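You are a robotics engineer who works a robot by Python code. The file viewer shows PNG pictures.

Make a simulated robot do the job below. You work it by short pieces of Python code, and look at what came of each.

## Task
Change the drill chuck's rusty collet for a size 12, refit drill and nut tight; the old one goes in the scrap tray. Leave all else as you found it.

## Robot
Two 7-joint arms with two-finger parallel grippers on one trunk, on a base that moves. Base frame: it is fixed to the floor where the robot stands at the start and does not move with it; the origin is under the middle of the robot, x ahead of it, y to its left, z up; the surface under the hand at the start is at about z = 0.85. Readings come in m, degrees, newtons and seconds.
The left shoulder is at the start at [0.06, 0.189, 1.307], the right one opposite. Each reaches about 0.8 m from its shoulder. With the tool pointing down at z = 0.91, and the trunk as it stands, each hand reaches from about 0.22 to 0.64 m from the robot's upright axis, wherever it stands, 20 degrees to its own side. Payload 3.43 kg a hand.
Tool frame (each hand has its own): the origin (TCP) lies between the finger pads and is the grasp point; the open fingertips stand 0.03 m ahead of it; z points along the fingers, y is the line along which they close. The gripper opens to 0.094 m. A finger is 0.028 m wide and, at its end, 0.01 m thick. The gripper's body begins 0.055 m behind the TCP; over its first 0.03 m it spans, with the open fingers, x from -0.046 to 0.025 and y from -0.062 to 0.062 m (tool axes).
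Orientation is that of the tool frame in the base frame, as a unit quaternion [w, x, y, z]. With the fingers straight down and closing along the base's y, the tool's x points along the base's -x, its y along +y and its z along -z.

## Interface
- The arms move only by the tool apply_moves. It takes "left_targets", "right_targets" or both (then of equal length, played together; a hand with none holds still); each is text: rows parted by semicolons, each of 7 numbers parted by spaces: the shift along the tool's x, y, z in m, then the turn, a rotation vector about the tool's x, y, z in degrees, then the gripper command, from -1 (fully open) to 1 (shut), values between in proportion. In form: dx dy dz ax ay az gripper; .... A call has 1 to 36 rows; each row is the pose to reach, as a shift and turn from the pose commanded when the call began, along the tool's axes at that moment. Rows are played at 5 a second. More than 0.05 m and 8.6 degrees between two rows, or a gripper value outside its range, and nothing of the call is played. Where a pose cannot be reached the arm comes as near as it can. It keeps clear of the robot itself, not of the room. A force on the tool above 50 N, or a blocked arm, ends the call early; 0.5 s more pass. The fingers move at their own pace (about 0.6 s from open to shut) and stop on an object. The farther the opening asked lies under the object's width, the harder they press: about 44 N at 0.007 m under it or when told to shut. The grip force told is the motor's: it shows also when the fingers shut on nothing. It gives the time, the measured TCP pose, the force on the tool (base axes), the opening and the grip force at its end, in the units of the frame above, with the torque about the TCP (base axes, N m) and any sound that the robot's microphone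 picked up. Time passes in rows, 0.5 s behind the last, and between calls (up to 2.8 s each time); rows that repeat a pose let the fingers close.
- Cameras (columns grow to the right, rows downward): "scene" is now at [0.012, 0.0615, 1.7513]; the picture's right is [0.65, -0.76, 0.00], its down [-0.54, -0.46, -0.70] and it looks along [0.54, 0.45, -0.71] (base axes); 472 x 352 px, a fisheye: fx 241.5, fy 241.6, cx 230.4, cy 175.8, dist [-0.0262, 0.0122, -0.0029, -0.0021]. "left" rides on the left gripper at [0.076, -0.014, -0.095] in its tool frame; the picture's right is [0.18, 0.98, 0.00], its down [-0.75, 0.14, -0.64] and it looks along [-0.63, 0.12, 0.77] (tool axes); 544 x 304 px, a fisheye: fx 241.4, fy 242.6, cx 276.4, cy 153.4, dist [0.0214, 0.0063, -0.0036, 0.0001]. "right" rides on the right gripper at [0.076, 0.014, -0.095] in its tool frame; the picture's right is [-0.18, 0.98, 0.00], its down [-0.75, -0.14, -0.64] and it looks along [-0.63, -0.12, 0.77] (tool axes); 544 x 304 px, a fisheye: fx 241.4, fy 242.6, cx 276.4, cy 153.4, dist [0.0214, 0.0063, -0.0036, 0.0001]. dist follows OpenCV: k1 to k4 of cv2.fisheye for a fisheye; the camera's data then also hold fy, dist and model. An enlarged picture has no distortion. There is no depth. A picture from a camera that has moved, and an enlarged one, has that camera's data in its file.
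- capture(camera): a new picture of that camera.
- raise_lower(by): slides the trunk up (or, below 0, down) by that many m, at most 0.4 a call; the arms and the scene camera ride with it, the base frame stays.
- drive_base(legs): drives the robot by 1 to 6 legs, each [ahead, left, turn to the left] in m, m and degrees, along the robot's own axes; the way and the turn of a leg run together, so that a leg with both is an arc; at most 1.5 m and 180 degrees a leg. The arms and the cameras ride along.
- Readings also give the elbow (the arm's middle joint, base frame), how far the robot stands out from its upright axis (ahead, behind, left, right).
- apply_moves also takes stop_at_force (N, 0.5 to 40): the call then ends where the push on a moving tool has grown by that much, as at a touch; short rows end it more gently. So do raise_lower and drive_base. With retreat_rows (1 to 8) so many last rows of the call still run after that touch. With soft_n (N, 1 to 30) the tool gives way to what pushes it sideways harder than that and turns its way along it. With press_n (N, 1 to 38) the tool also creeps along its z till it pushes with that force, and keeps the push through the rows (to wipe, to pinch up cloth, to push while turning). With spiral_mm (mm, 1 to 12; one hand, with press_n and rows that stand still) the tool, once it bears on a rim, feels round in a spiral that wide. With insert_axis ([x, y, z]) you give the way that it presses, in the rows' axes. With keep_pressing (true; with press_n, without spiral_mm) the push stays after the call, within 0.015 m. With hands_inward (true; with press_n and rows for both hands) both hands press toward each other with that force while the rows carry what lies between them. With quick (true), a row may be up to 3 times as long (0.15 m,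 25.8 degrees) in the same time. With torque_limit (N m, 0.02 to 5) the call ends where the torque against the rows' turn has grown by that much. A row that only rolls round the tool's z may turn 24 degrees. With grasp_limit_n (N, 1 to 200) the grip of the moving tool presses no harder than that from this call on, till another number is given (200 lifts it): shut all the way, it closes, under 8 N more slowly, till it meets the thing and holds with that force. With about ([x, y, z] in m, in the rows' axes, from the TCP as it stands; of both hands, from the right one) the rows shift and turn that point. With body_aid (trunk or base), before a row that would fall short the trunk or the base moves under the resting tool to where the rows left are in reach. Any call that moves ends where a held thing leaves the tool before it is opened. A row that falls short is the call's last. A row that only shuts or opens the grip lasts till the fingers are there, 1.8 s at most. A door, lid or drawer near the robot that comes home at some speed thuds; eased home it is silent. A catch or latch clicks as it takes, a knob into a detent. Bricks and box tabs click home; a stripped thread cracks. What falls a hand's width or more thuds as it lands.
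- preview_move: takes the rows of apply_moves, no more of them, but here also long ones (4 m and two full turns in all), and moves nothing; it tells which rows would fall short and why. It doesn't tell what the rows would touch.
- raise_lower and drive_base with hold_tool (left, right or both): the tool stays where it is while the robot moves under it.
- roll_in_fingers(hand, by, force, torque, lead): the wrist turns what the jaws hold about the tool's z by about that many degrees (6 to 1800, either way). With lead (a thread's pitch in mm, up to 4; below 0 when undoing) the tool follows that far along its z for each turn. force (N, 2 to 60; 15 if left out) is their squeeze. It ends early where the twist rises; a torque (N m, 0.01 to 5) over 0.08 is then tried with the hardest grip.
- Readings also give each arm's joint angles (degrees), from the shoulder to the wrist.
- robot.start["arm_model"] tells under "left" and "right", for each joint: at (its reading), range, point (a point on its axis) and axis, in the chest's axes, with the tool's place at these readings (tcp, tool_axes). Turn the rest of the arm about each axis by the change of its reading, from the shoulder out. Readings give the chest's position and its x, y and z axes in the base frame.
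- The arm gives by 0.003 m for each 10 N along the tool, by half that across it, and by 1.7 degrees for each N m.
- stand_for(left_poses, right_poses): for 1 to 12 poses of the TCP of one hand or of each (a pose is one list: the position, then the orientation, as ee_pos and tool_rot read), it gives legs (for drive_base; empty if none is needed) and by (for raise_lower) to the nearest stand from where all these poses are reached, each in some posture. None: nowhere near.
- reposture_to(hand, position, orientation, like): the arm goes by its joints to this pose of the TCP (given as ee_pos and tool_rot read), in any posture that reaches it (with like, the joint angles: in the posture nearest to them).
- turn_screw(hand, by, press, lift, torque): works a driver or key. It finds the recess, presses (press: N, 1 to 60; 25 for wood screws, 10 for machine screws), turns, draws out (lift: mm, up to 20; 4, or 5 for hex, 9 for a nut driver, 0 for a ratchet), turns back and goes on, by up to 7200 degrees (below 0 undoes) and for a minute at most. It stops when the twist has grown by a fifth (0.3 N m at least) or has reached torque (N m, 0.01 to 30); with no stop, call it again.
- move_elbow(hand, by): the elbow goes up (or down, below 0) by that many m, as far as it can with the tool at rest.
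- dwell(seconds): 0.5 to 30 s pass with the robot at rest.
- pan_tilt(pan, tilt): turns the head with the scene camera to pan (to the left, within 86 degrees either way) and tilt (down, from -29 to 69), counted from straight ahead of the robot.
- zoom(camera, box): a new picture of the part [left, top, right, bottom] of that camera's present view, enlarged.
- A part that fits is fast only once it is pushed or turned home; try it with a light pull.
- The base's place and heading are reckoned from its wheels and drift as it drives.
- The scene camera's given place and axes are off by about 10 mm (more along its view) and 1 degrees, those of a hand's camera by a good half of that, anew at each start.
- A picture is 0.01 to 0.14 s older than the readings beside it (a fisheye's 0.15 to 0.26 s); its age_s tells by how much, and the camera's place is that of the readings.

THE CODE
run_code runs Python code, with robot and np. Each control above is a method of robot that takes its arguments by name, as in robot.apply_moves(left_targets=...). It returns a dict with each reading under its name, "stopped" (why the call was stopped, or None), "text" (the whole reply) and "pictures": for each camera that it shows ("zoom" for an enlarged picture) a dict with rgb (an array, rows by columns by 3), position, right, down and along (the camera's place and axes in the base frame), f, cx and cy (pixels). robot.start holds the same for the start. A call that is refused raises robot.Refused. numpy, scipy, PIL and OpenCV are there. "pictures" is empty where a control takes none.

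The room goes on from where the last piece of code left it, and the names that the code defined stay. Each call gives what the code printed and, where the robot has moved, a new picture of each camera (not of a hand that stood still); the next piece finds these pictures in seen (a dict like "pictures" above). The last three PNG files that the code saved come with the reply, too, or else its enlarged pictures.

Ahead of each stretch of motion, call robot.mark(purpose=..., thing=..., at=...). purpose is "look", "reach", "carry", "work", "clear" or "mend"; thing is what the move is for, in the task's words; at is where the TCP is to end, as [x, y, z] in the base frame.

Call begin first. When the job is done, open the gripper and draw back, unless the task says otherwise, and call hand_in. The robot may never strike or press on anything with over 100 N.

Request:
begin()

```text
The code runs in /workdir/runs/start0.
t: 0.0
left_ee_pos: [0.2858, 0.4161, 1.2486]
left_tool_rot: [0.0, 0.0, 1.0, -0.001]
left_wrist_force: [0.5, 0.0, -0.4]
left_moment: [-0.01, -0.03, -0.01]
left_grip_width: 0.0942
left_grip_force: 0.1
left_joint angles: [45.2, 11.9, -1.4, 122.2, 0.0, 47.2, -45.2]
left_elbow: [0.1274, 0.2604, 1.6121]
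right_ee_pos: [0.4104, 0.0551, 1.1734]
right_tool_rot: [-0.001, 0.0, 1.0, -0.001]
right_wrist_force: [-0.5, 0.6, 0.2]
right_moment: [0.0, 0.02, 0.02]
right_grip_width: 0.0941
right_grip_force: 0.1
right_joint angles: [-34.8, 16.7, 37.0, 75.9, 0.0, 50.4, 34.8]
right_elbow: [0.2191, -0.0774, 1.5236]
trunk travel left (down, up): [-0.879, 0.111]
robot x, y, heading: [-0.0008, -0.0014, -0.1]
stands out: [0.464, 0.23, 0.478, 0.278]
chest position: [0.0007, 0.0015, 1.3064]
chest axes: [[1.0, 0.0, -0.001], [0.0, 1.0, -0.0013], [0.001, 0.0013, 1.0]]
head pan, tilt: [40.2, 45.1]
at 0 s; pictures: scene, right, left
```

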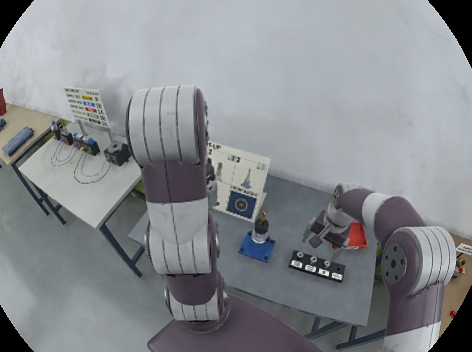

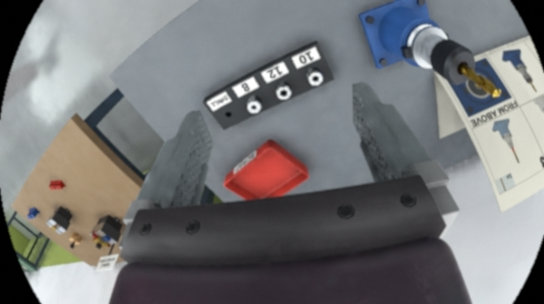

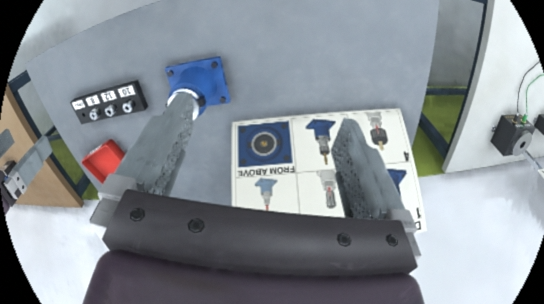

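```python
from PIL import Image
import json
print(robot.start.keys())
for k,v in robot.start['pictures'].items():
    print(k,{a:(b if a!='rgb' else b.shape) for a,b in v.items()})
print(robot.start['arm_model'])
def Z(cam,box,name=None):
    r=robot.zoom(camera=cam,box=box)
    p=r['pictures']['zoom']
    if name: Image.fromarray(p['rgb']).save(name)
    return p
z1=Z('scene',[200,135,290,225],'a.png')
print({a:(b if a!='rgb' else b.shape) for a,b in z1.items()})
z2=Z('scene',[225,195,305,275],'b.png')
z3=Z('scene',[280,210,380,300],'c.png')
```

```text
dict_keys(['stopped', 'text', 't', 'left_ee_pos', 'left_tool_rot', 'left_wrist_force', 'left_moment', 'left_grip_width', 'left_grip_force', 'left_joint angles', 'left_elbow', 'right_ee_pos', 'right_tool_rot', 'right_wrist_force', 'right_moment', 'right_grip_width', 'right_grip_force', 'right_joint angles', 'right_elbow', 'trunk travel left (down, up)', 'robot x, y, heading', 'stands out', 'chest position', 'chest axes', 'head pan, tilt', 'pictures', 'arm_model'])
scene {'position': array([0.012 , 0.0615, 1.7513]), 'right': array([ 6.452e-01, -7.640e-01,  3.000e-04]), 'down': array([-0.5423, -0.4583, -0.7042]), 'along': array([ 0.5381,  0.4542, -0.71  ]), 'f': 241.5, 'cx': 230.4, 'cy': 175.8, 'fy': 241.6, 'dist': array([-0.0262,  0.0122, -0.0029, -0.0021]), 'model': 'fisheye', 'age_s': 0.214, 'rgb': (352, 472, 3)}
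right {'position': array([0.3339, 0.0693, 1.2687]), 'right': array([ 1.842e-01,  9.829e-01, -7.000e-04]), 'down': array([ 0.7538, -0.1408,  0.6418]), 'along': array([ 0.6307, -0.1187, -0.7669]), 'f': 241.4, 'cx': 276.4, 'cy': 153.4, 'fy': 242.6, 'dist': array([ 0.0214,  0.0063, -0.0036,  0.0001]), 'model': 'fisheye', 'age_s': 0.184, 'rgb': (304, 544, 3)}
left {'position': array([0.2105, 0.4009, 1.3407]), 'right': array([-1.836e-01,  9.830e-01,  5.000e-04]), 'down': array([0.7553, 0.1408, 0.6401]), 'along': array([ 0.6292,  0.1179, -0.7683]), 'f': 241.4, 'cx': 276.4, 'cy': 153.4, 'fy': 242.6, 'dist': array([ 0.0214,  0.0063, -0.0036,  0.0001]), 'model': 'fisheye', 'age_s': 0.215, 'rgb': (304, 544, 3)}
{'left': {'at': [45.19, 11.88, -1.37, 122.23, -0.01, 47.25, -45.18], 'range': [[-129.0, 129.0], [-18.0, 155.0], [-26.0, 95.0], [2.0, 147.0], [-164.0, 164.0], [-115.0, 55.0], [-172.0, 172.0]], 'point': [[0.0587, 0.1873, -0.0993], [0.0586, 0.1872, 0.0007], [0.0815, 0.2102, 0.1561], [0.1258, 0.2547, 0.306], [0.1872, 0.3166, 0.2729], [0.2825, 0.4125, 0.1483], [0.2826, 0.4126, 0.0783]], 'axis': [[-0.001, -0.0013, 1.0], [-0.7094, 0.7048, 0.0001], [-0.7094, 0.7048, 0.0001], [-0.7094, 0.7048, 0.0001], [-0.5183, -0.5219, 0.6775], [-0.7093, 0.7049, 0.0003], [-0.0011, -0.0015, 1.0]], 'slides': [False, False, False, False, False, False, False], 'tcp': [0.2828, 0.4128, -0.0567], 'tool_axes': [[-1.0, 0.0001, -0.0011], [0.0001, 1.0, 0.0015], [0.0011, 0.0015, -1.0]]}, 'right': {'at': [-34.78, 16.74, 36.96, 75.85, 0.0, 50.44, 34.77], 'range': [[-129.0, 129.0], [-18.0, 155.0], [-26.0, 95.0], [2.0, 147.0], [-164.0, 164.0], [-115.0, 55.0], [-172.0, 172.0]], 'point': [[0.0587, -0.1903, -0.0998], [0.0586, -0.1905, 0.0002], [0.096, -0.1646, 0.1523], [0.2179, -0.08, 0.2186], [0.2909, -0.0293, 0.1904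], [0.4075, 0.0518, 0.0735], [0.4076, 0.0519, 0.0035]], 'axis': [[0.001, 0.0013, -1.0], [-0.5704, 0.8214, 0.0004], [-0.5704, 0.8214, 0.0004], [-0.5704, 0.8214, 0.0004], [0.6341, 0.4406, -0.6355], [-0.5703, 0.8214, 0.0005], [0.0013, 0.0014, -1.0]], 'slides': [False, False, False, False, False, False, False], 'tcp': [0.4078, 0.0521, -0.1315], 'tool_axes': [[-1.0, 0.0, -0.0013], [0.0, 1.0, 0.0014], [0.0013, 0.0014, -1.0]]}}
{'position': array([0.012 , 0.0615, 1.7513]), 'right': array([ 6.452e-01, -7.640e-01,  3.000e-04]), 'down': array([-0.5423, -0.4583, -0.7042]), 'along': array([ 0.5381,  0.4542, -0.71  ]), 'f': 1222.1, 'cx': 157.9, 'cy': 213.0, 'age_s': 0.214, 'rgb': (472, 472, 3)}
at 0 s; pictures: a.png, b.png, c.png
```

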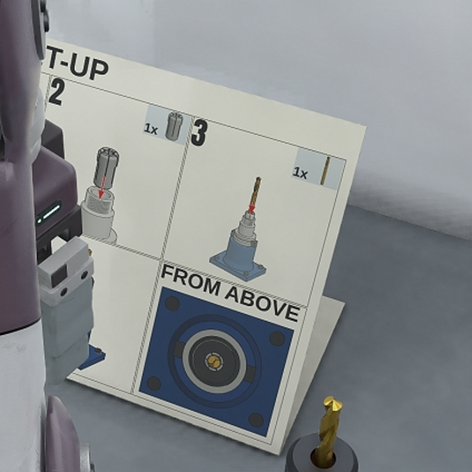

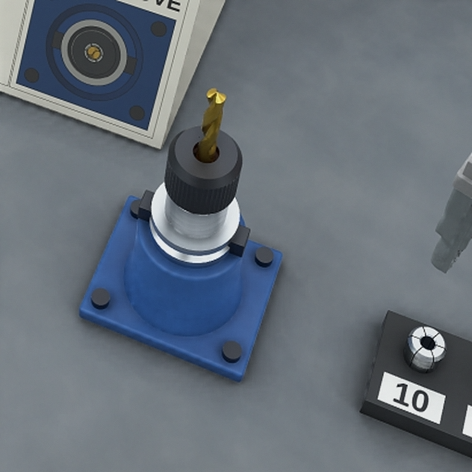

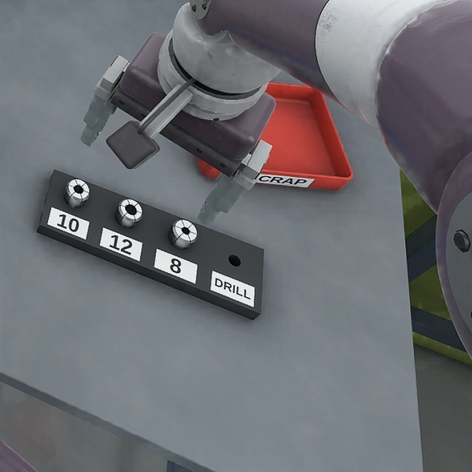

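```python
p=Z('left',[220,95,430,235]); Image.fromarray(p['rgb']).rotate(180).resize((1088,int(1088*p['rgb'].shape[0]/p['rgb'].shape[1]))).save('a.png')
p=Z('left',[300,105,420,225]); Image.fromarray(p['rgb']).rotate(180).resize((900,900)).save('b.png')
p=Z('right',[420,30,544,210]); Image.fromarray(p['rgb']).rotate(180).resize((900,900)).save('c.png')
print(p['rgb'].shape)
```

```text
(544, 544, 3)
at 0 s; pictures: a.png, b.png, c.png
```

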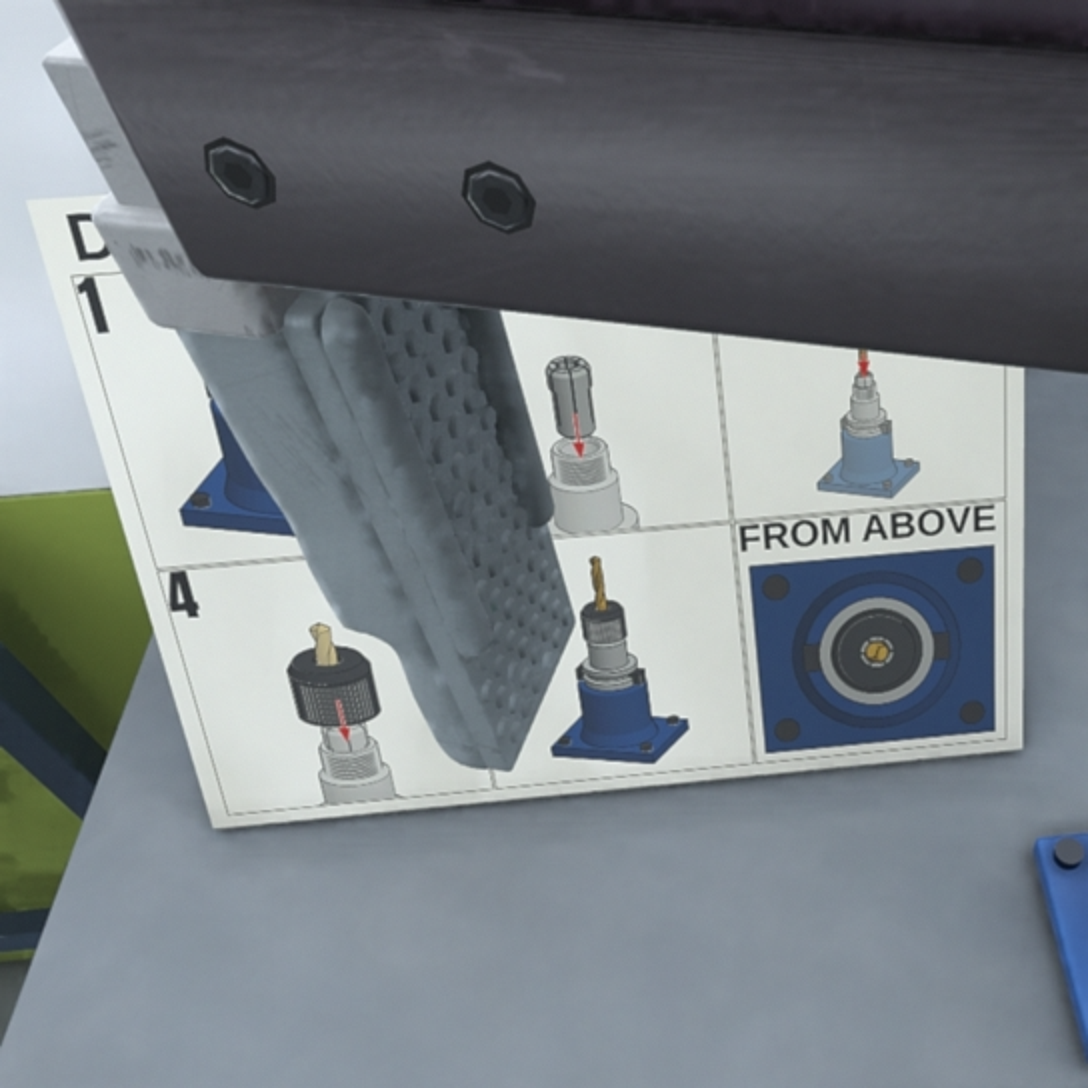

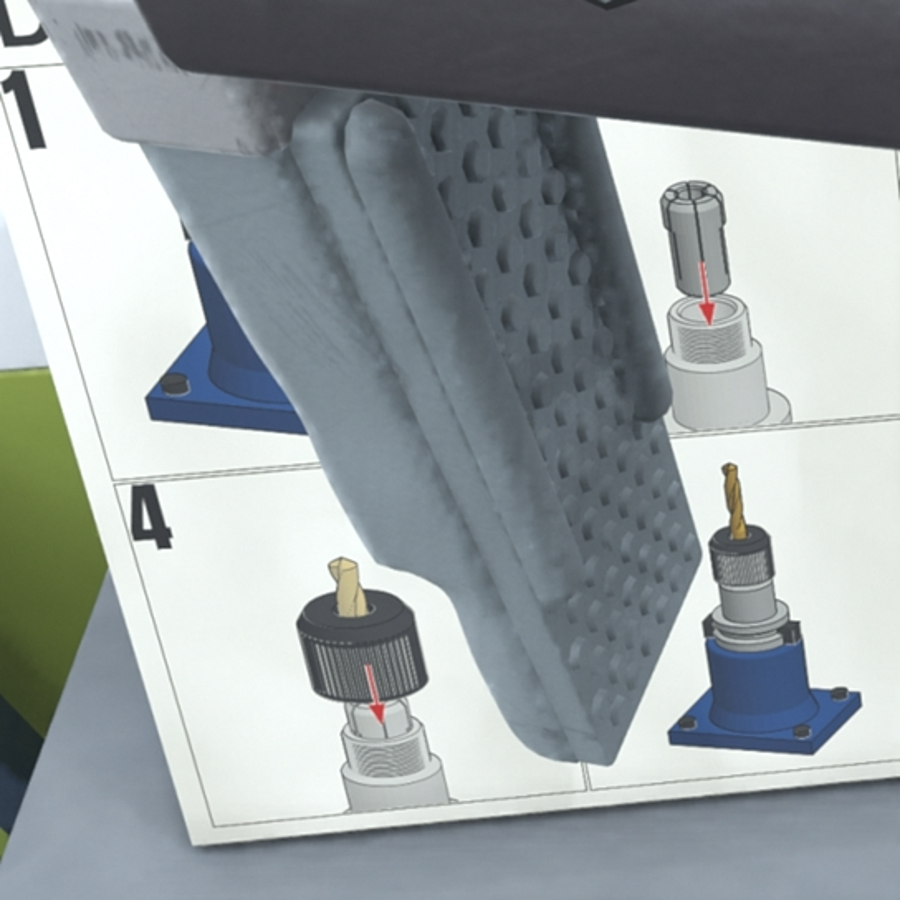

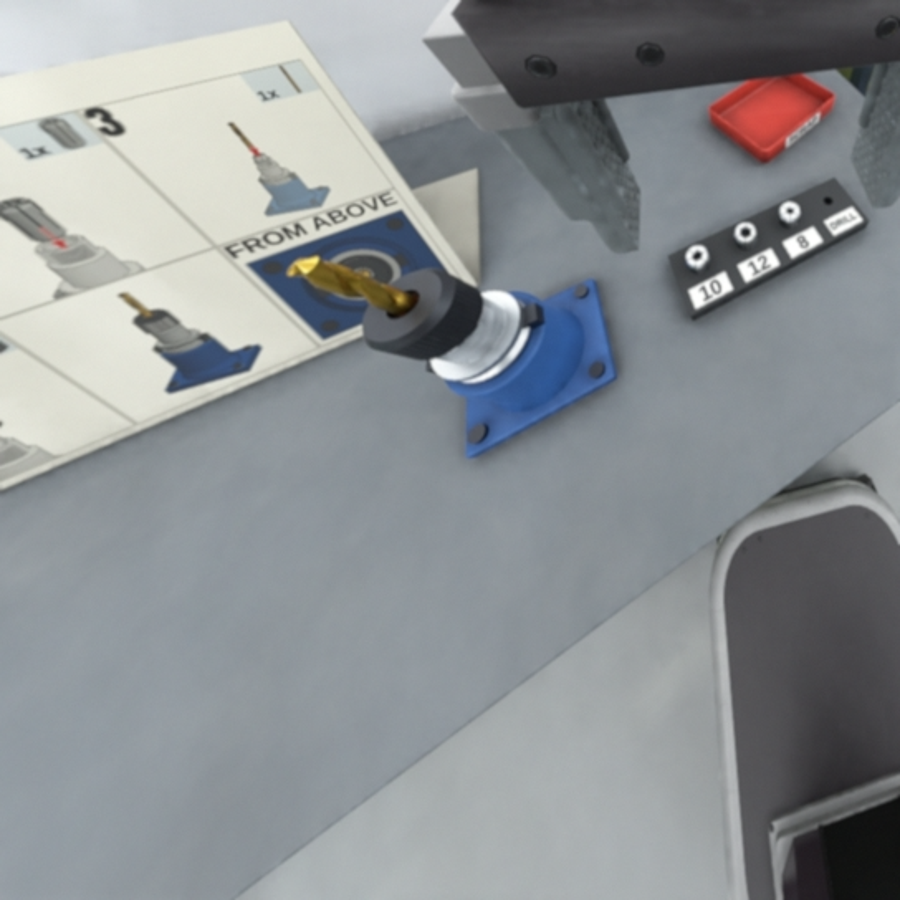

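```python
import cv2
from scipy.spatial.transform import Rotation as Rot
def ray(p,u,v):
    if p.get('model')=='fisheye':
        K=np.array([[p['f'],0,p['cx']],[0,p['fy'],p['cy']],[0,0,1.]])
        x,y=cv2.fisheye.undistortPoints(np.array([[[u,v]]],float),K,np.array(p['dist'],float))[0,0]
    else:
        x=(u-p['cx'])/p['f']; y=(v-p['cy'])/p.get('fy',p['f'])
    d=np.array(p['right'])*x+np.array(p['down'])*y+np.array(p['along'])
    return np.array(p['position'],float),d/np.linalg.norm(d)
def proj(p,P):
    d=np.array(P,float)-p['position']
    c=np.array([d@p['right'],d@p['down'],d@p['along']])
    if p.get('model')=='fisheye':
        K=np.array([[p['f'],0,p['cx']],[0,p['fy'],p['cy']],[0,0,1.]])
        return cv2.fisheye.distortPoints(np.array([[[c[0]/c[2],c[1]/c[2]]]]),K,np.array(p['dist'],float))[0,0]
    return np.array([p['cx']+p['f']*c[0]/c[2],p['cy']+p['f']*c[1]/c[2]])
def onz(p,u,v,z):
    o,d=ray(p,u,v); return o+d*(z-o[2])/d[2]
def tri(*rays):
    A=np.zeros((3,3));b=np.zeros(3)
    for o,d in rays:
        M=np.eye(3)-np.outer(d,d);A+=M;b+=M@o
    P=np.linalg.solve(A,b)
    return P,[np.linalg.norm(np.cross(P-o,d)) for o,d in rays]
def save(p,name,s=2):
    im=Image.fromarray(p['rgb']); im.resize((im.width*s,im.height*s),Image.LANCZOS).save(name)
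np.set_printoptions(precision=4,suppress=True)
sC=Z('scene',[232,205,292,265]); save(sC,'a.png')
rC=Z('right',[355,0,515,120]); save(rC,'b.png')
lC=Z('left',[150,45,240,135]); save(lC,'c.png')
for p in (sC,rC,lC): print({a:(b if a!='rgb' else b.shape) for a,b in p.items()})
```

```text
{'position': array([0.012 , 0.0615, 1.7513]), 'right': array([ 0.6452, -0.764 ,  0.0003]), 'down': array([-0.5423, -0.4583, -0.7042]), 'along': array([ 0.5381,  0.4542, -0.71  ]), 'f': 1705.1, 'cx': -4.4, 'cy': -207.3, 'age_s': 0.214, 'rgb': (472, 472, 3)}
{'position': array([0.3339, 0.0693, 1.2687]), 'right': array([ 0.1842,  0.9829, -0.0007]), 'down': array([ 0.7538, -0.1408,  0.6418]), 'along': array([ 0.6307, -0.1187, -0.7669]), 'f': 271.9, 'cx': -39.2, 'cy': 582.8, 'age_s': 0.184, 'rgb': (544, 544, 3)}
{'position': array([0.2105, 0.4009, 1.3407]), 'right': array([-0.1836,  0.983 ,  0.0005]), 'down': array([0.7553, 0.1408, 0.6401]), 'along': array([ 0.6292,  0.1179, -0.7683]), 'f': 1172.1, 'cx': 722.5, 'cy': 625.2, 'age_s': 0.215, 'rgb': (544, 544, 3)}
at 0 s; pictures: a.png, b.png, c.png
```

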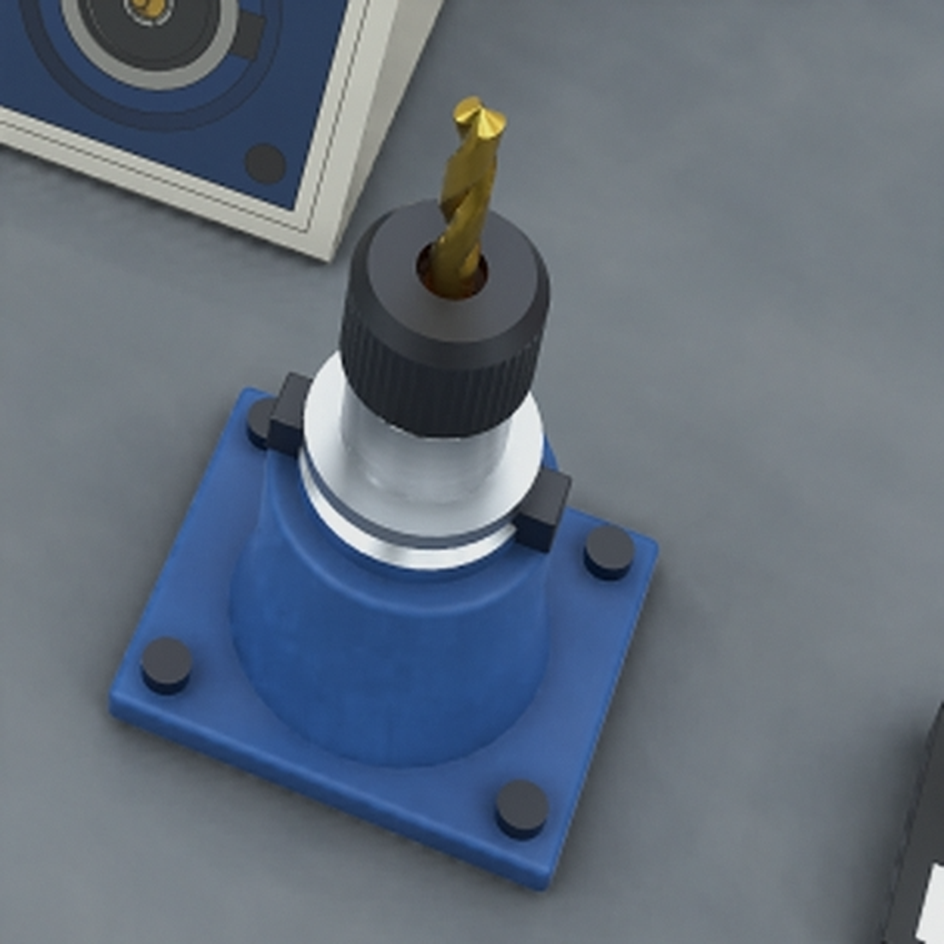

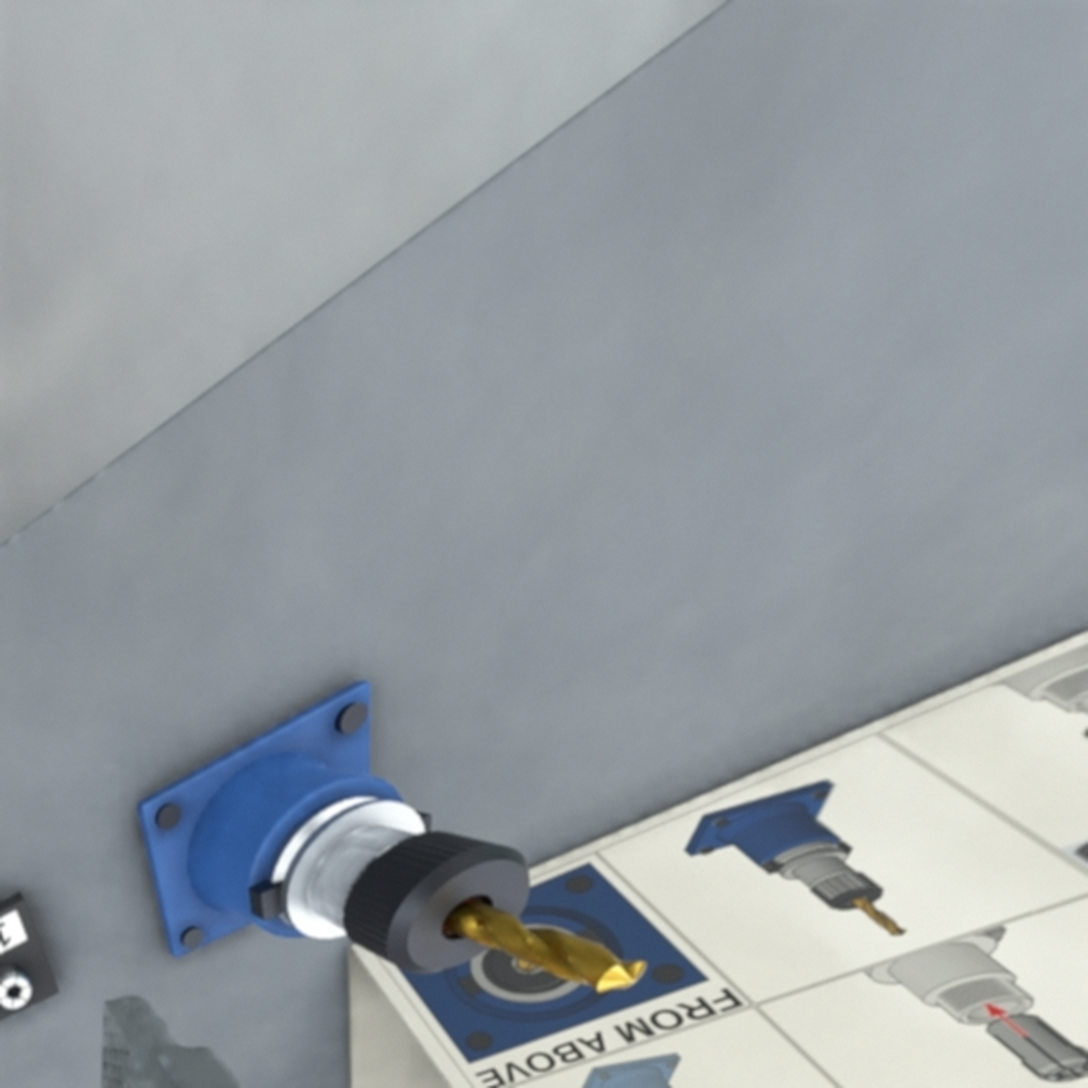

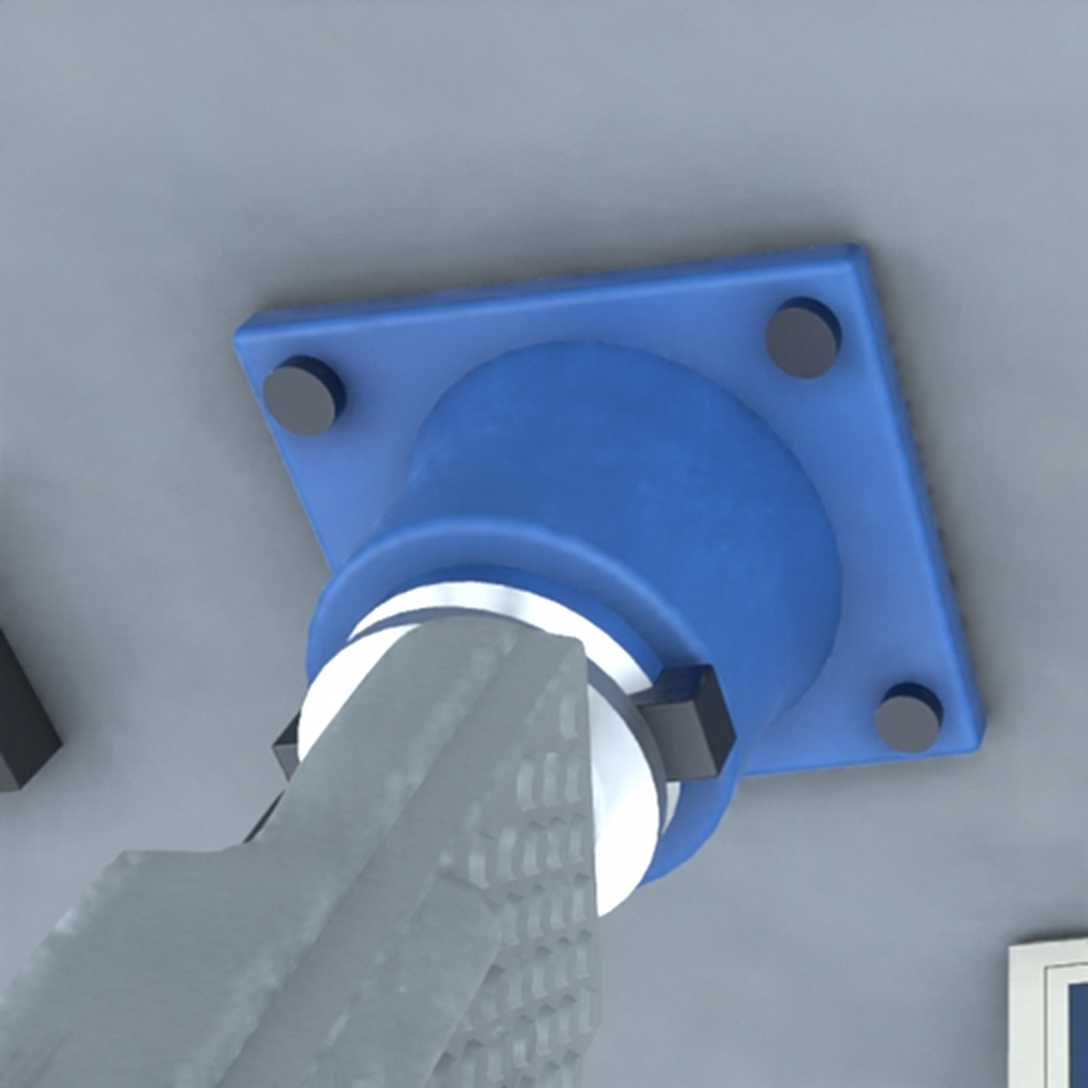

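```python
def R2(p,U,V,s=2): return ray(p,(U+.5)/s-.5,(V+.5)/s-.5)
print('NL',tri(R2(sC,166,660),R2(rC,351,716),R2(lC,801,341)), tri(R2(rC,351,716),R2(lC,801,341)))
print('NR',tri(R2(sC,522,804),R2(rC,168,816),R2(lC,299,400)), tri(R2(rC,168,816),R2(lC,299,400)))
print('FR',tri(R2(sC,609,549),R2(rC,191,937)))
print('FL',tri(R2(sC,270,420),R2(lC,907,720)))
print('tip',tri(R2(sC,481,112),R2(rC,625,977)))
print('nuttop',tri(R2(sC,452,268),R2(rC,468,917)))
sR=Z('scene',[286,240,346,290]); save(sR,'a.png')
rR=Z('right',[200,30,340,140]); save(rR,'b.png')
lR=Z('left',[65,70,155,190]); save(lR,'c.png')
```

```text
NL (array([0.3836, 0.3081, 0.8794]), [np.float64(0.006783973409628588), np.float64(0.007162999369088), np.float64(0.002293748211811962)]) (array([0.3835, 0.3052, 0.8753]), [np.float64(0.0037828715934369855), np.float64(0.0037828715934369083)])
NR (array([0.4123, 0.2115, 0.8817]), [np.float64(0.005355071145851935), np.float64(0.0061817800529485635), np.float64(0.0019856519098402576)]) (array([0.4129, 0.2087, 0.8774]), [np.float64(0.003343497232374514), np.float64(0.003343497232374434)])
FR (array([0.4966, 0.24  , 0.8638]), [np.float64(0.005649446117505769), np.float64(0.005649446117505776)])
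FL (array([0.4554, 0.3327, 0.8954]), [np.float64(0.0008953882429138093), np.float64(0.0008953882429138124)])
tip (array([0.4432, 0.2789, 1.0983]), [np.float64(0.004278216429401442), np.float64(0.004278216429401484)])
nuttop (array([0.4424, 0.2783, 1.0344]), [np.float64(0.0044423051292402), np.float64(0.004442305129240231)])
at 0 s; pictures: a.png, b.png, c.png
```

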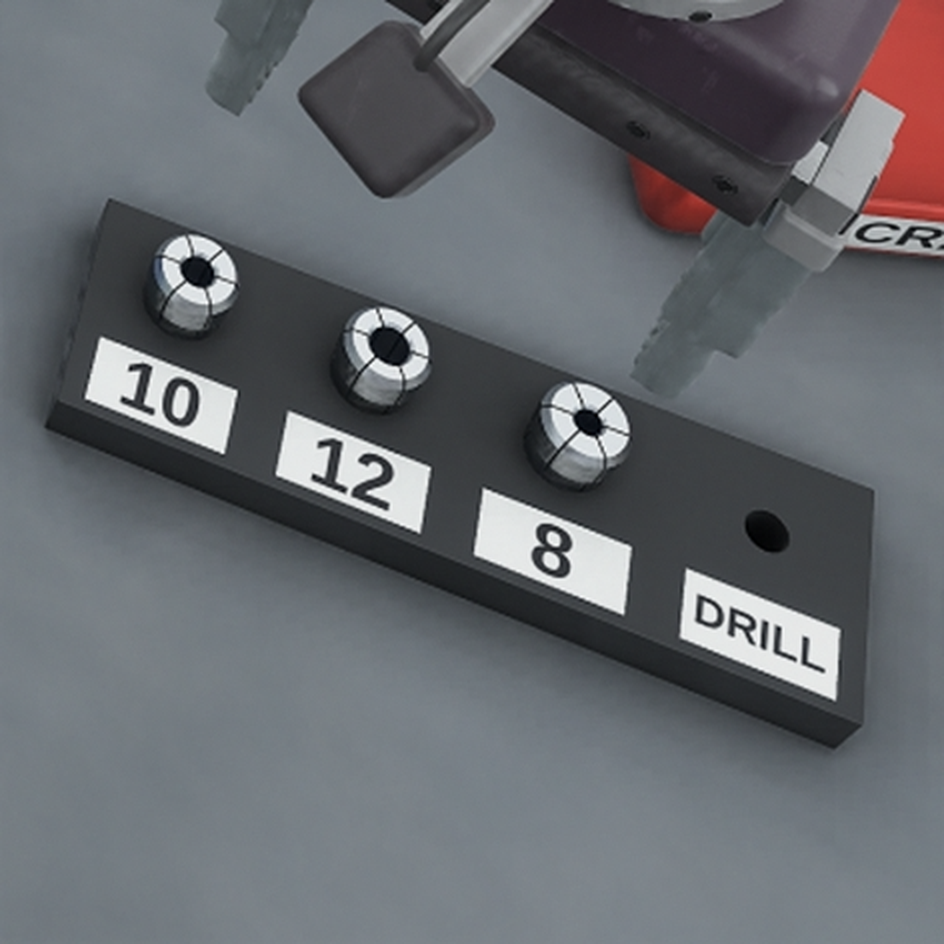

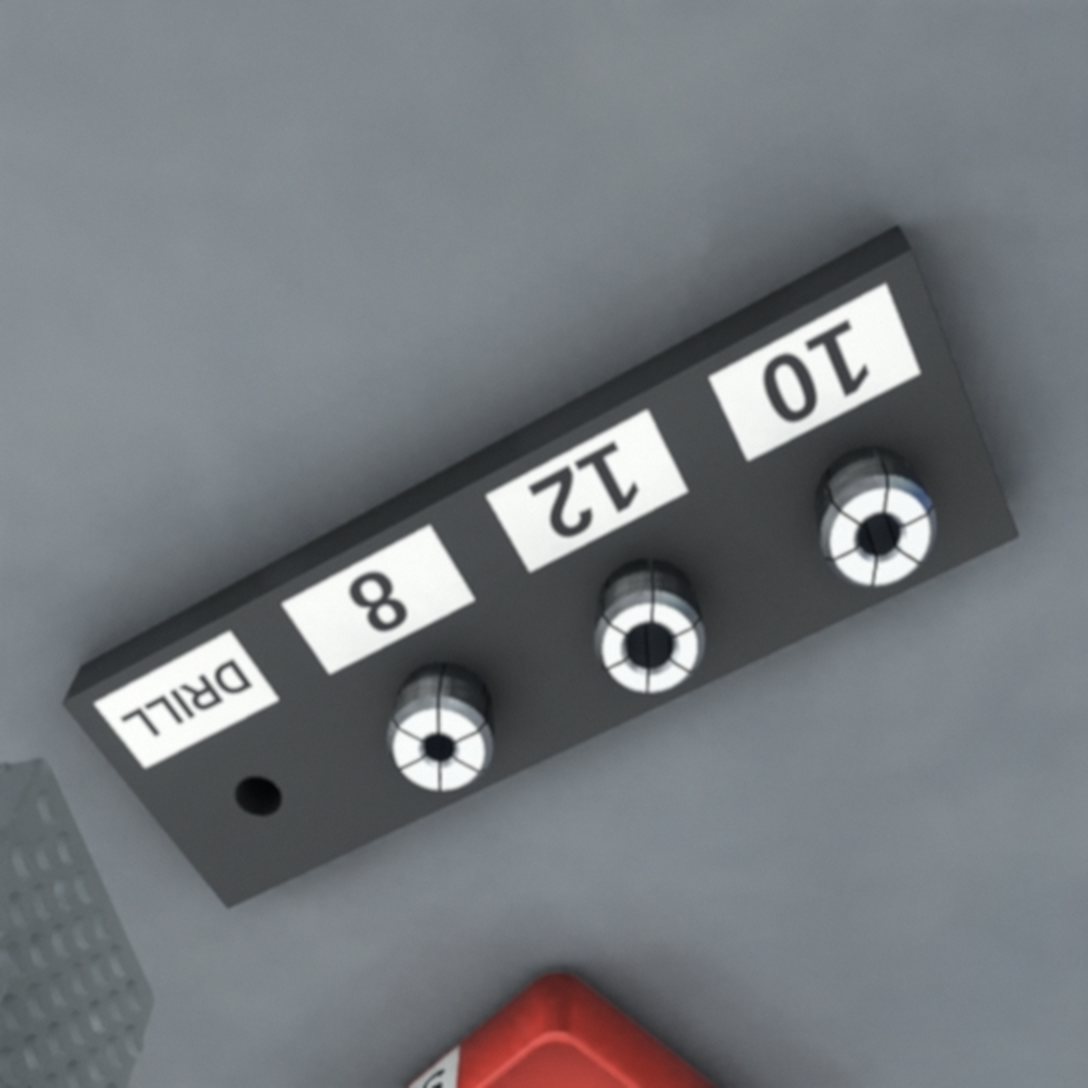

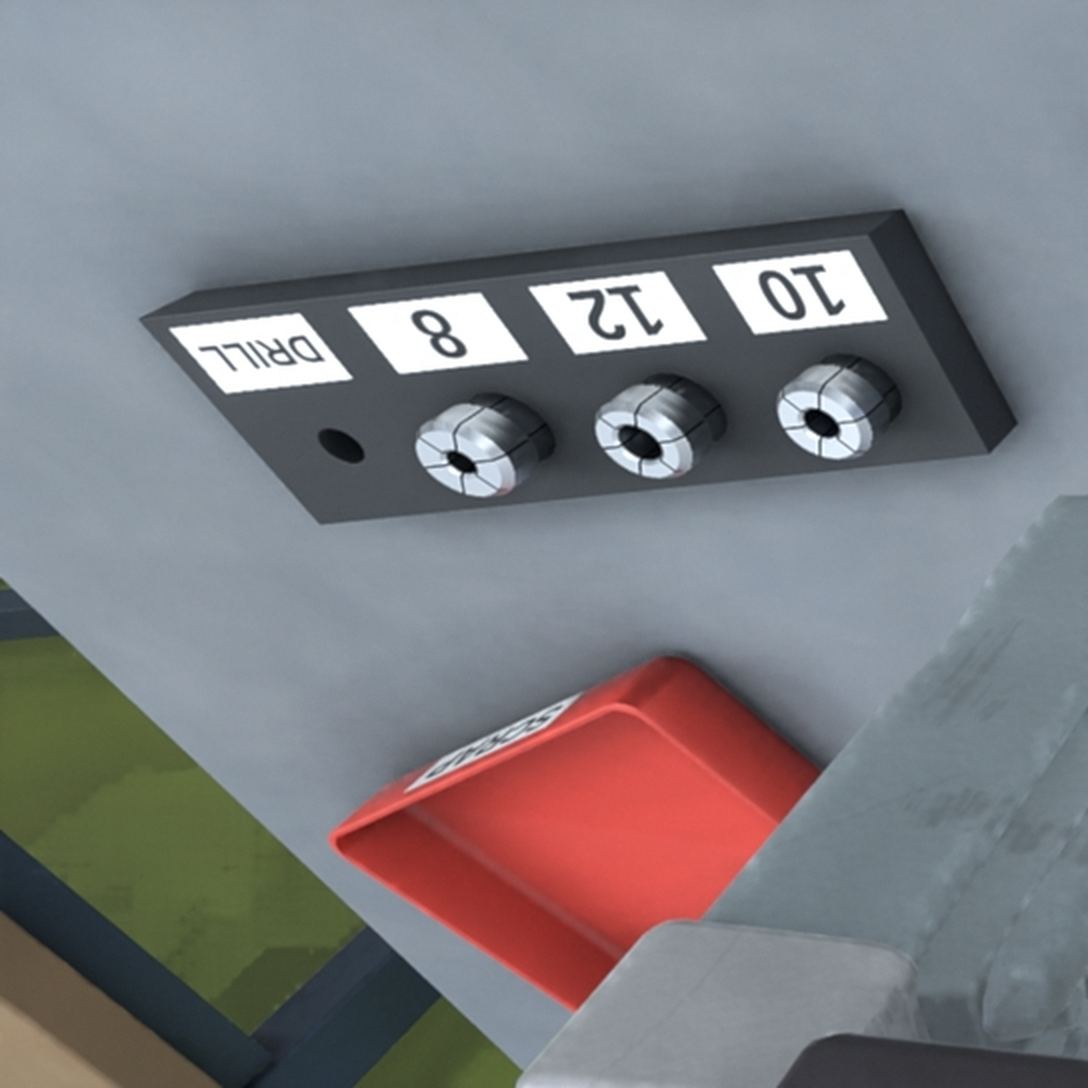

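```python
from scipy.optimize import least_squares
OBS=[]
def ob(cam,p,name,U,V,s=2,w=1.0):
    OBS.append((cam,{k:v for k,v in p.items() if k!='rgb'},name,(U+.5)/s-.5,(V+.5)/s-.5,w))
for n,uv in dict(NL=(166,660),NR=(522,804),FR=(609,549),tip=(481,112),nut=(452,268)).items(): ob('scene',sC,n,*uv)
for n,uv in dict(NL=(351,716),NR=(168,816),FR=(191,937),tip=(625,977),nut=(468,917)).items(): ob('right',rC,n,*uv)
for n,uv in dict(NL=(801,341),NR=(299,400),FL=(907,720)).items(): ob('left',lC,n,*uv)
for n,uv in dict(c10=(197,270),c12=(388,346),c8=(588,422),hole=(767,531),kFL=(109,199),kFR=(874,490),kNR=(862,723),kNL=(58,402),l10a=(85,399),l10b=(101,338),lDa=(836,700),lDb=(840,629)).items(): ob('scene',sR,n,*uv)
for n,uv in dict(c10=(878,535),c12=(649,645),c8=(439,747),hole=(258,796),kFL=(1019,536),kFR=(229,908),kNR=(63,701),kNL=(912,250),l10a=(886,283),l10b=(921,373),lDa=(93,705),lDb=(146,770)).items(): ob('right',rR,n,*uv)
for n,uv in dict(c10=(821,424),c12=(639,443),c8=(461,461),hole=(341,445),kFL=(990,452),kFR=(320,523),kNR=(139,319),kNL=(869,234),l10a=(850,250),l10b=(888,320),lDa=(169,328),lDb=(227,394)).items(): ob('left',lR,n,*uv)
CAL={c:np.zeros(6) for c in ('scene','left','right')}
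def corr(cam,p,cal=None):
    c=(cal or CAL)[cam]
    M=np.array([p['right'],p['down'],p['along']],float).T
    U_,_,Vt=np.linalg.svd(M);M=U_@Vt
    M2=M@Rot.from_rotvec(c[3:]).as_matrix()
    q=dict(p);q['position']=np.array(p['position'])+M@c[:3];q['right'],q['down'],q['along']=M2.T
    return q
PTS={}
EXTRA=[]
def bundle(verbose=True):
    names=sorted({o[2] for o in OBS})
    for n in names:
        if n not in PTS:
            rs=[ray(o[1],o[3],o[4]) for o in OBS if o[2]==n]
            if len(rs)>1: PTS[n]=tri(*rs)[0]
            else:
                o,d=rs[0];PTS[n]=o+d*(0.87-o[2])/d[2]
    cams=['scene','left','right']
    x0=np.concatenate([CAL[c] for c in cams]+[PTS[n] for n in names])
    def un(x): return {c:x[6*i:6*i+6] for i,c in enumerate(cams)},{n:x[18+3*i:21+3*i] for i,n in enumerate(names)}
    def res(x):
        cal,P=un(x);r=[]
        for cam,p,n,u,v,w in OBS:
            q=corr(cam,p,cal);o,d=ray(q,u,v);e=P[n]-o;L=np.linalg.norm(e)
            r+=list(np.cross(e,d)*w/np.hypot(0.0003,L*0.0007))
        for c in cams:
            s=1 if c=='scene' else .55
            r+=list(cal[c][:3]/(np.array([.007,.007,.012])*s))+list(cal[c][3:]/np.radians(.7*s))
        for f in EXTRA: r+=list(np.atleast_1d(f(P)))
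        return np.array(r)
    s=least_squares(res,x0,x_scale=0.01)
    cal,P=un(s.x);CAL.update(cal);PTS.update(P)
    cov=np.linalg.pinv(s.jac.T@s.jac);sd=np.sqrt(np.diag(cov));sc,sp=un(sd)
    if verbose:
        print('cost',s.cost,len(s.fun))
        for c in cams: print(c,cal[c][:3]*1000,np.degrees(cal[c][3:]),'+-',sc[c][:3]*1000,np.degrees(sc[c][3:]))
        for n in names: print(n,P[n],'+-',(sp[n]*1000).round(1))
        for i,o in enumerate(OBS):
            e=np.linalg.norm(s.fun[3*i:3*i+3])
            if e>2: print('  big',i,o[0],o[2],round(e,1))
def same_z(*ns): return lambda P:[(P[n][2]-P[ns[0]][2])/0.0002 for n in ns[1:]]
EXTRA+= [same_z('NL','NR','FR','FL'),same_z('c10','c12','c8'),same_z('hole','kFL','kFR','kNR','kNL','l10a','l10b','lDa','lDb'),
  lambda P:(P['tip'][:2]-P['nut'][:2])/0.0005, lambda P:((P['NL']+P['FR'])[:2]/2-P['nut'][:2])/0.0003, lambda P:((P['NR']+P['FL'])[:2]/2-P['nut'][:2])/0.0003]
bundle()
```

```text
cost 11.04879731215542 184
scene [1.2805 2.8639 2.8294] [-0.2763 -0.0119 -0.4349] +- [3.9056 4.0497 7.6658] [0.24   0.2447 0.2002]
left [ 0.7256 -1.8561 -0.5499] [0.019  0.2658 0.156 ] +- [3.4243 3.0377 4.6039] [0.2836 0.2436 0.2255]
right [ 0.4433  2.4693 -1.0584] [-0.1245  0.1025  0.43  ] +- [3.347  2.877  5.0993] [0.1451 0.2702 0.2307]
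FL [0.4628 0.3327 0.8741] +- [5.1 3.4 8.4]
FR [0.4926 0.2352 0.8741] +- [5.3 3.1 8.4]
NL [0.3847 0.3091 0.8741] +- [4.3 3.1 8.4]
NR [0.4145 0.2118 0.8742] +- [4.5 3.  8.4]
c10 [0.498  0.1062 0.8985] +- [5.3 3.5 7.9]
c12 [0.5147 0.0499 0.8985] +- [5.5 4.  7.9]
c8 [ 0.5317 -0.0064  0.8985] +- [5.7 4.6 7.9]
hole [ 0.5489 -0.0628  0.8758] +- [6.  5.3 8.2]
kFL [0.5143 0.1419 0.8758] +- [5.5 3.4 8.2]
kFR [ 0.5823 -0.0827  0.8758] +- [6.4 5.5 8.2]
kNL [0.4446 0.1208 0.8758] +- [4.8 3.4 8.2]
kNR [ 0.5124 -0.1037  0.8758] +- [5.6 5.7 8.2]
l10a [0.4505 0.1145 0.8758] +- [4.9 3.4 8.2]
l10b [0.4714 0.1207 0.8758] +- [5.1 3.4 8.2]
lDa [ 0.5145 -0.0963  0.8758] +- [5.6 5.6 8.2]
lDb [ 0.5354 -0.0897  0.8758] +- [5.9 5.6 8.2]
nut [0.4386 0.2722 1.0427] +- [4.8 3.  6.4]
tip [0.4388 0.2722 1.1058] +- [4.8 3.  5.7]
at 0 s; pictures: none, as the robot has not moved
```

```python
S0=robot.start['pictures']
save(S0['scene'],'a.png',3); save(S0['right'],'b.png',2)
sT=Z('scene',[200,200,400,352]); save(sT,'c.png')
```

```text
at 0 s; pictures: a.png, b.png, c.png
```

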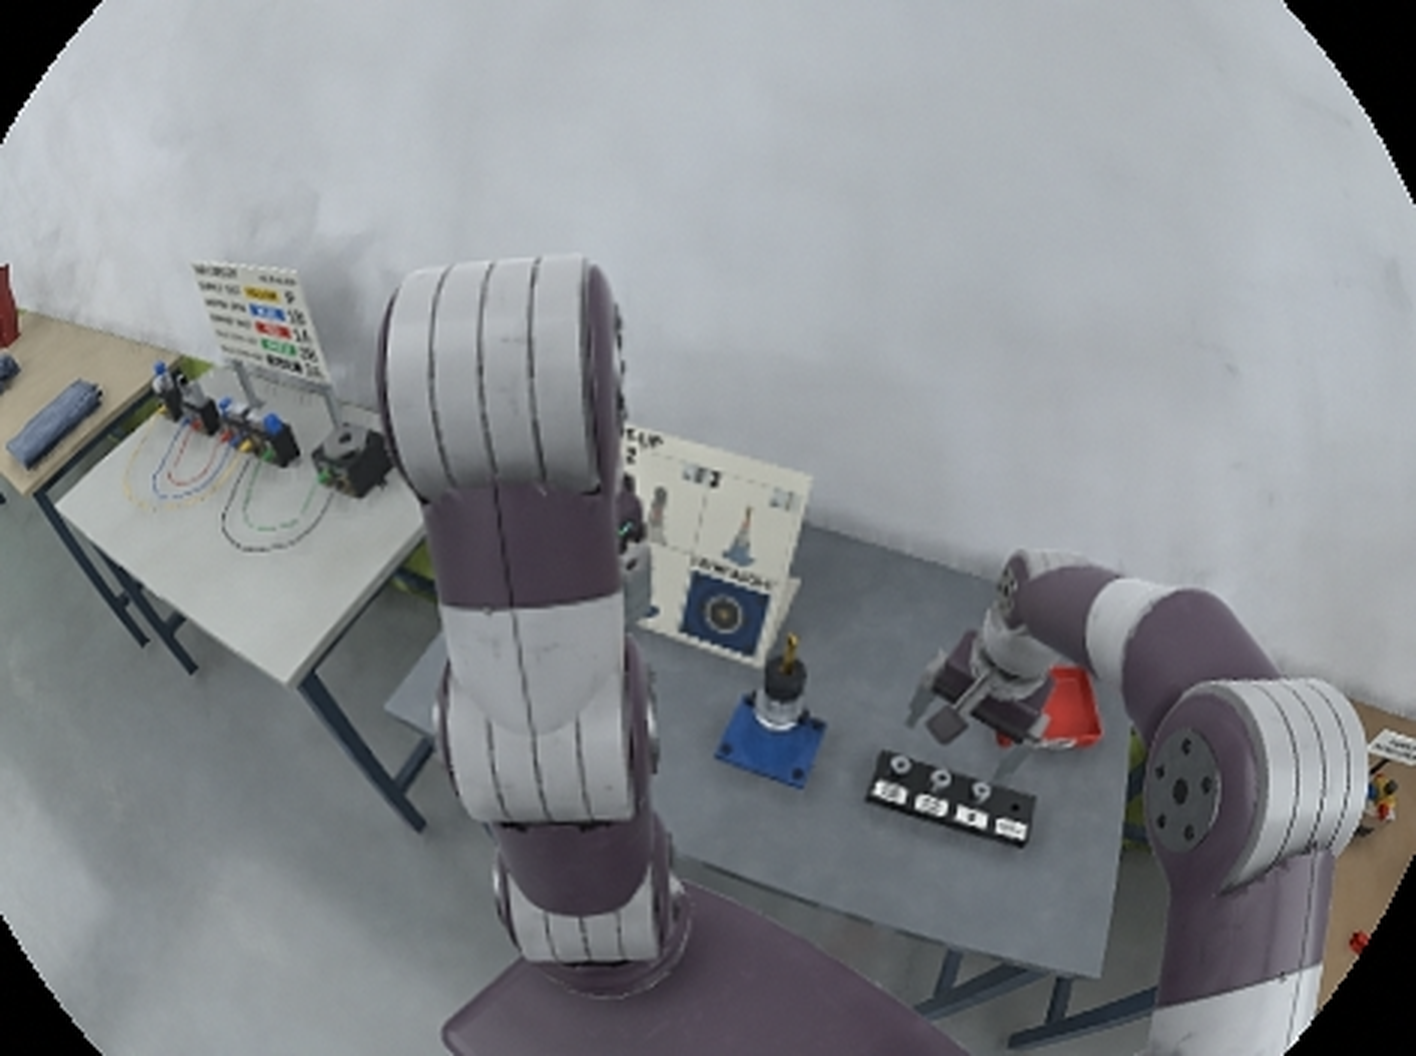

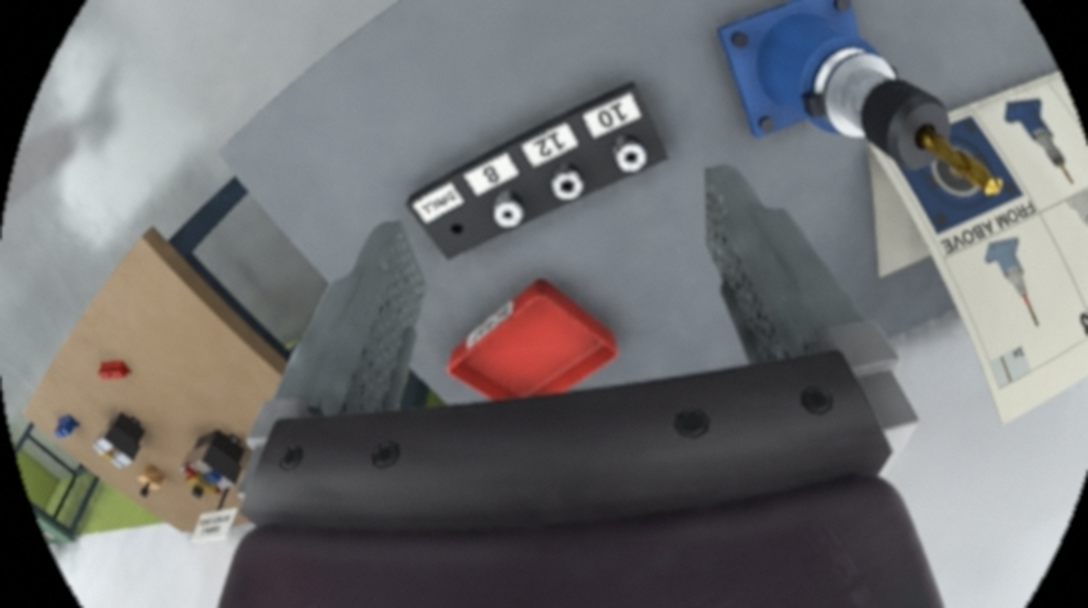

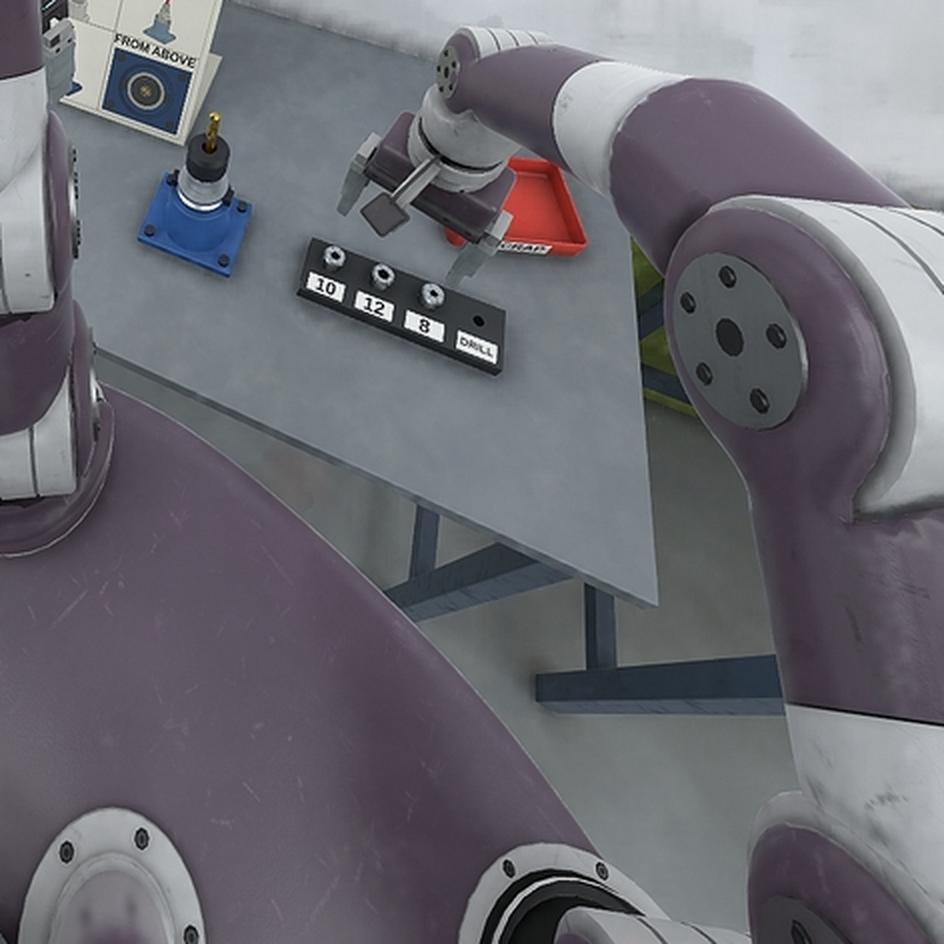

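```python
def OZ(cam,p,U,V,z,s=2): return onz(corr(cam,p),(U+.5)/s-.5,(V+.5)/s-.5,z)
def RY(cam,p,U,V,s=2): return R2(corr(cam,p),U,V,s)
print('table front',OZ('scene',sT,658,604,.85),OZ('scene',sT,100,348,.85),OZ('scene',S0['scene'],385,706,.85,3))
print('table back',OZ('scene',S0['scene'],810,525,.85,3))
print('tray',[OZ('right',S0['right'],*uv,.88) for uv in [(449,368),(540,291),(616,352)]],OZ('scene',sT,586,245,.88),OZ('scene',sT,551,160,.88))
print('tray corner',tri(RY('right',rR,556,1035),RY('left',lR,622,706)),tri(RY('scene',sT,586,245),RY('left',lR,335,838)))
print('card foot',OZ('scene',sC,330,262,.85),'top',tri(RY('scene',S0['scene'],812,477,3),RY('right',S0['right'],1003,421)))
def qdown(yaw):
    R=Rot.from_euler('z',yaw,degrees=True)*Rot.from_matrix(np.diag([-1.,1,-1]))
    x,y,z,w=R.as_quat();return [w,x,y,z]
L=[[0.439,0.272,1.054]+qdown(0),[0.439,0.272,1.17]+qdown(0),[0.33,0.40,0.90]+qdown(0)]
Rr=[[0.439,0.272,1.04]+qdown(17),[0.439,0.272,1.12]+qdown(17),[0.515,0.05,0.91]+qdown(17),[0.68,0.0,0.91]+qdown(17)]
print(robot.stand_for(left_poses=L,right_poses=Rr)['text'])
print(robot.stand_for(right_poses=Rr[:3])['text'])
print(robot.stand_for(left_poses=Rr)['text'])
pB=Z('right',[300,0,544,150]);save(pB,'a.png')
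pB2=Z('right',[60,0,260,60]);save(pB2,'b.png')
```

```text
table front [ 0.4123 -0.2991  0.85  ] [0.2381 0.2667 0.85  ] [0.1008 0.7356 0.85  ]
table back [0.8283 0.4774 0.85  ]
tray [array([ 0.7276, -0.1319,  0.88  ]), array([0.6344, 0.0003, 0.88  ]), array([0.7385, 0.0681, 0.88  ])] [ 0.7316 -0.1311  0.88  ] [ 0.8335 -0.0563  0.88  ]
tray corner (array([0.6348, 0.0018, 0.8894]), [np.float64(0.00025535273763705477), np.float64(0.0002553527376370367)]) (array([ 0.7258, -0.1296,  0.8867]), [np.float64(0.00023151927457838945), np.float64(0.00023151927457840056)])
card foot [0.5319 0.3599 0.85  ] top (array([0.669 , 0.4047, 1.1111]), [np.float64(0.00023165124872698962), np.float64(0.0002316512487267982)])
legs: [[0.15, 0.075, 0.0]]
by: -0.1
legs: [[0.15, 0.075, 0.0]]
by: 0.0
legs: [[0.15, -0.075, 0.0], [0.0, 0.0, -15.0]]
by: 0.0
at 0 s; pictures: scene, a.png, b.png
```

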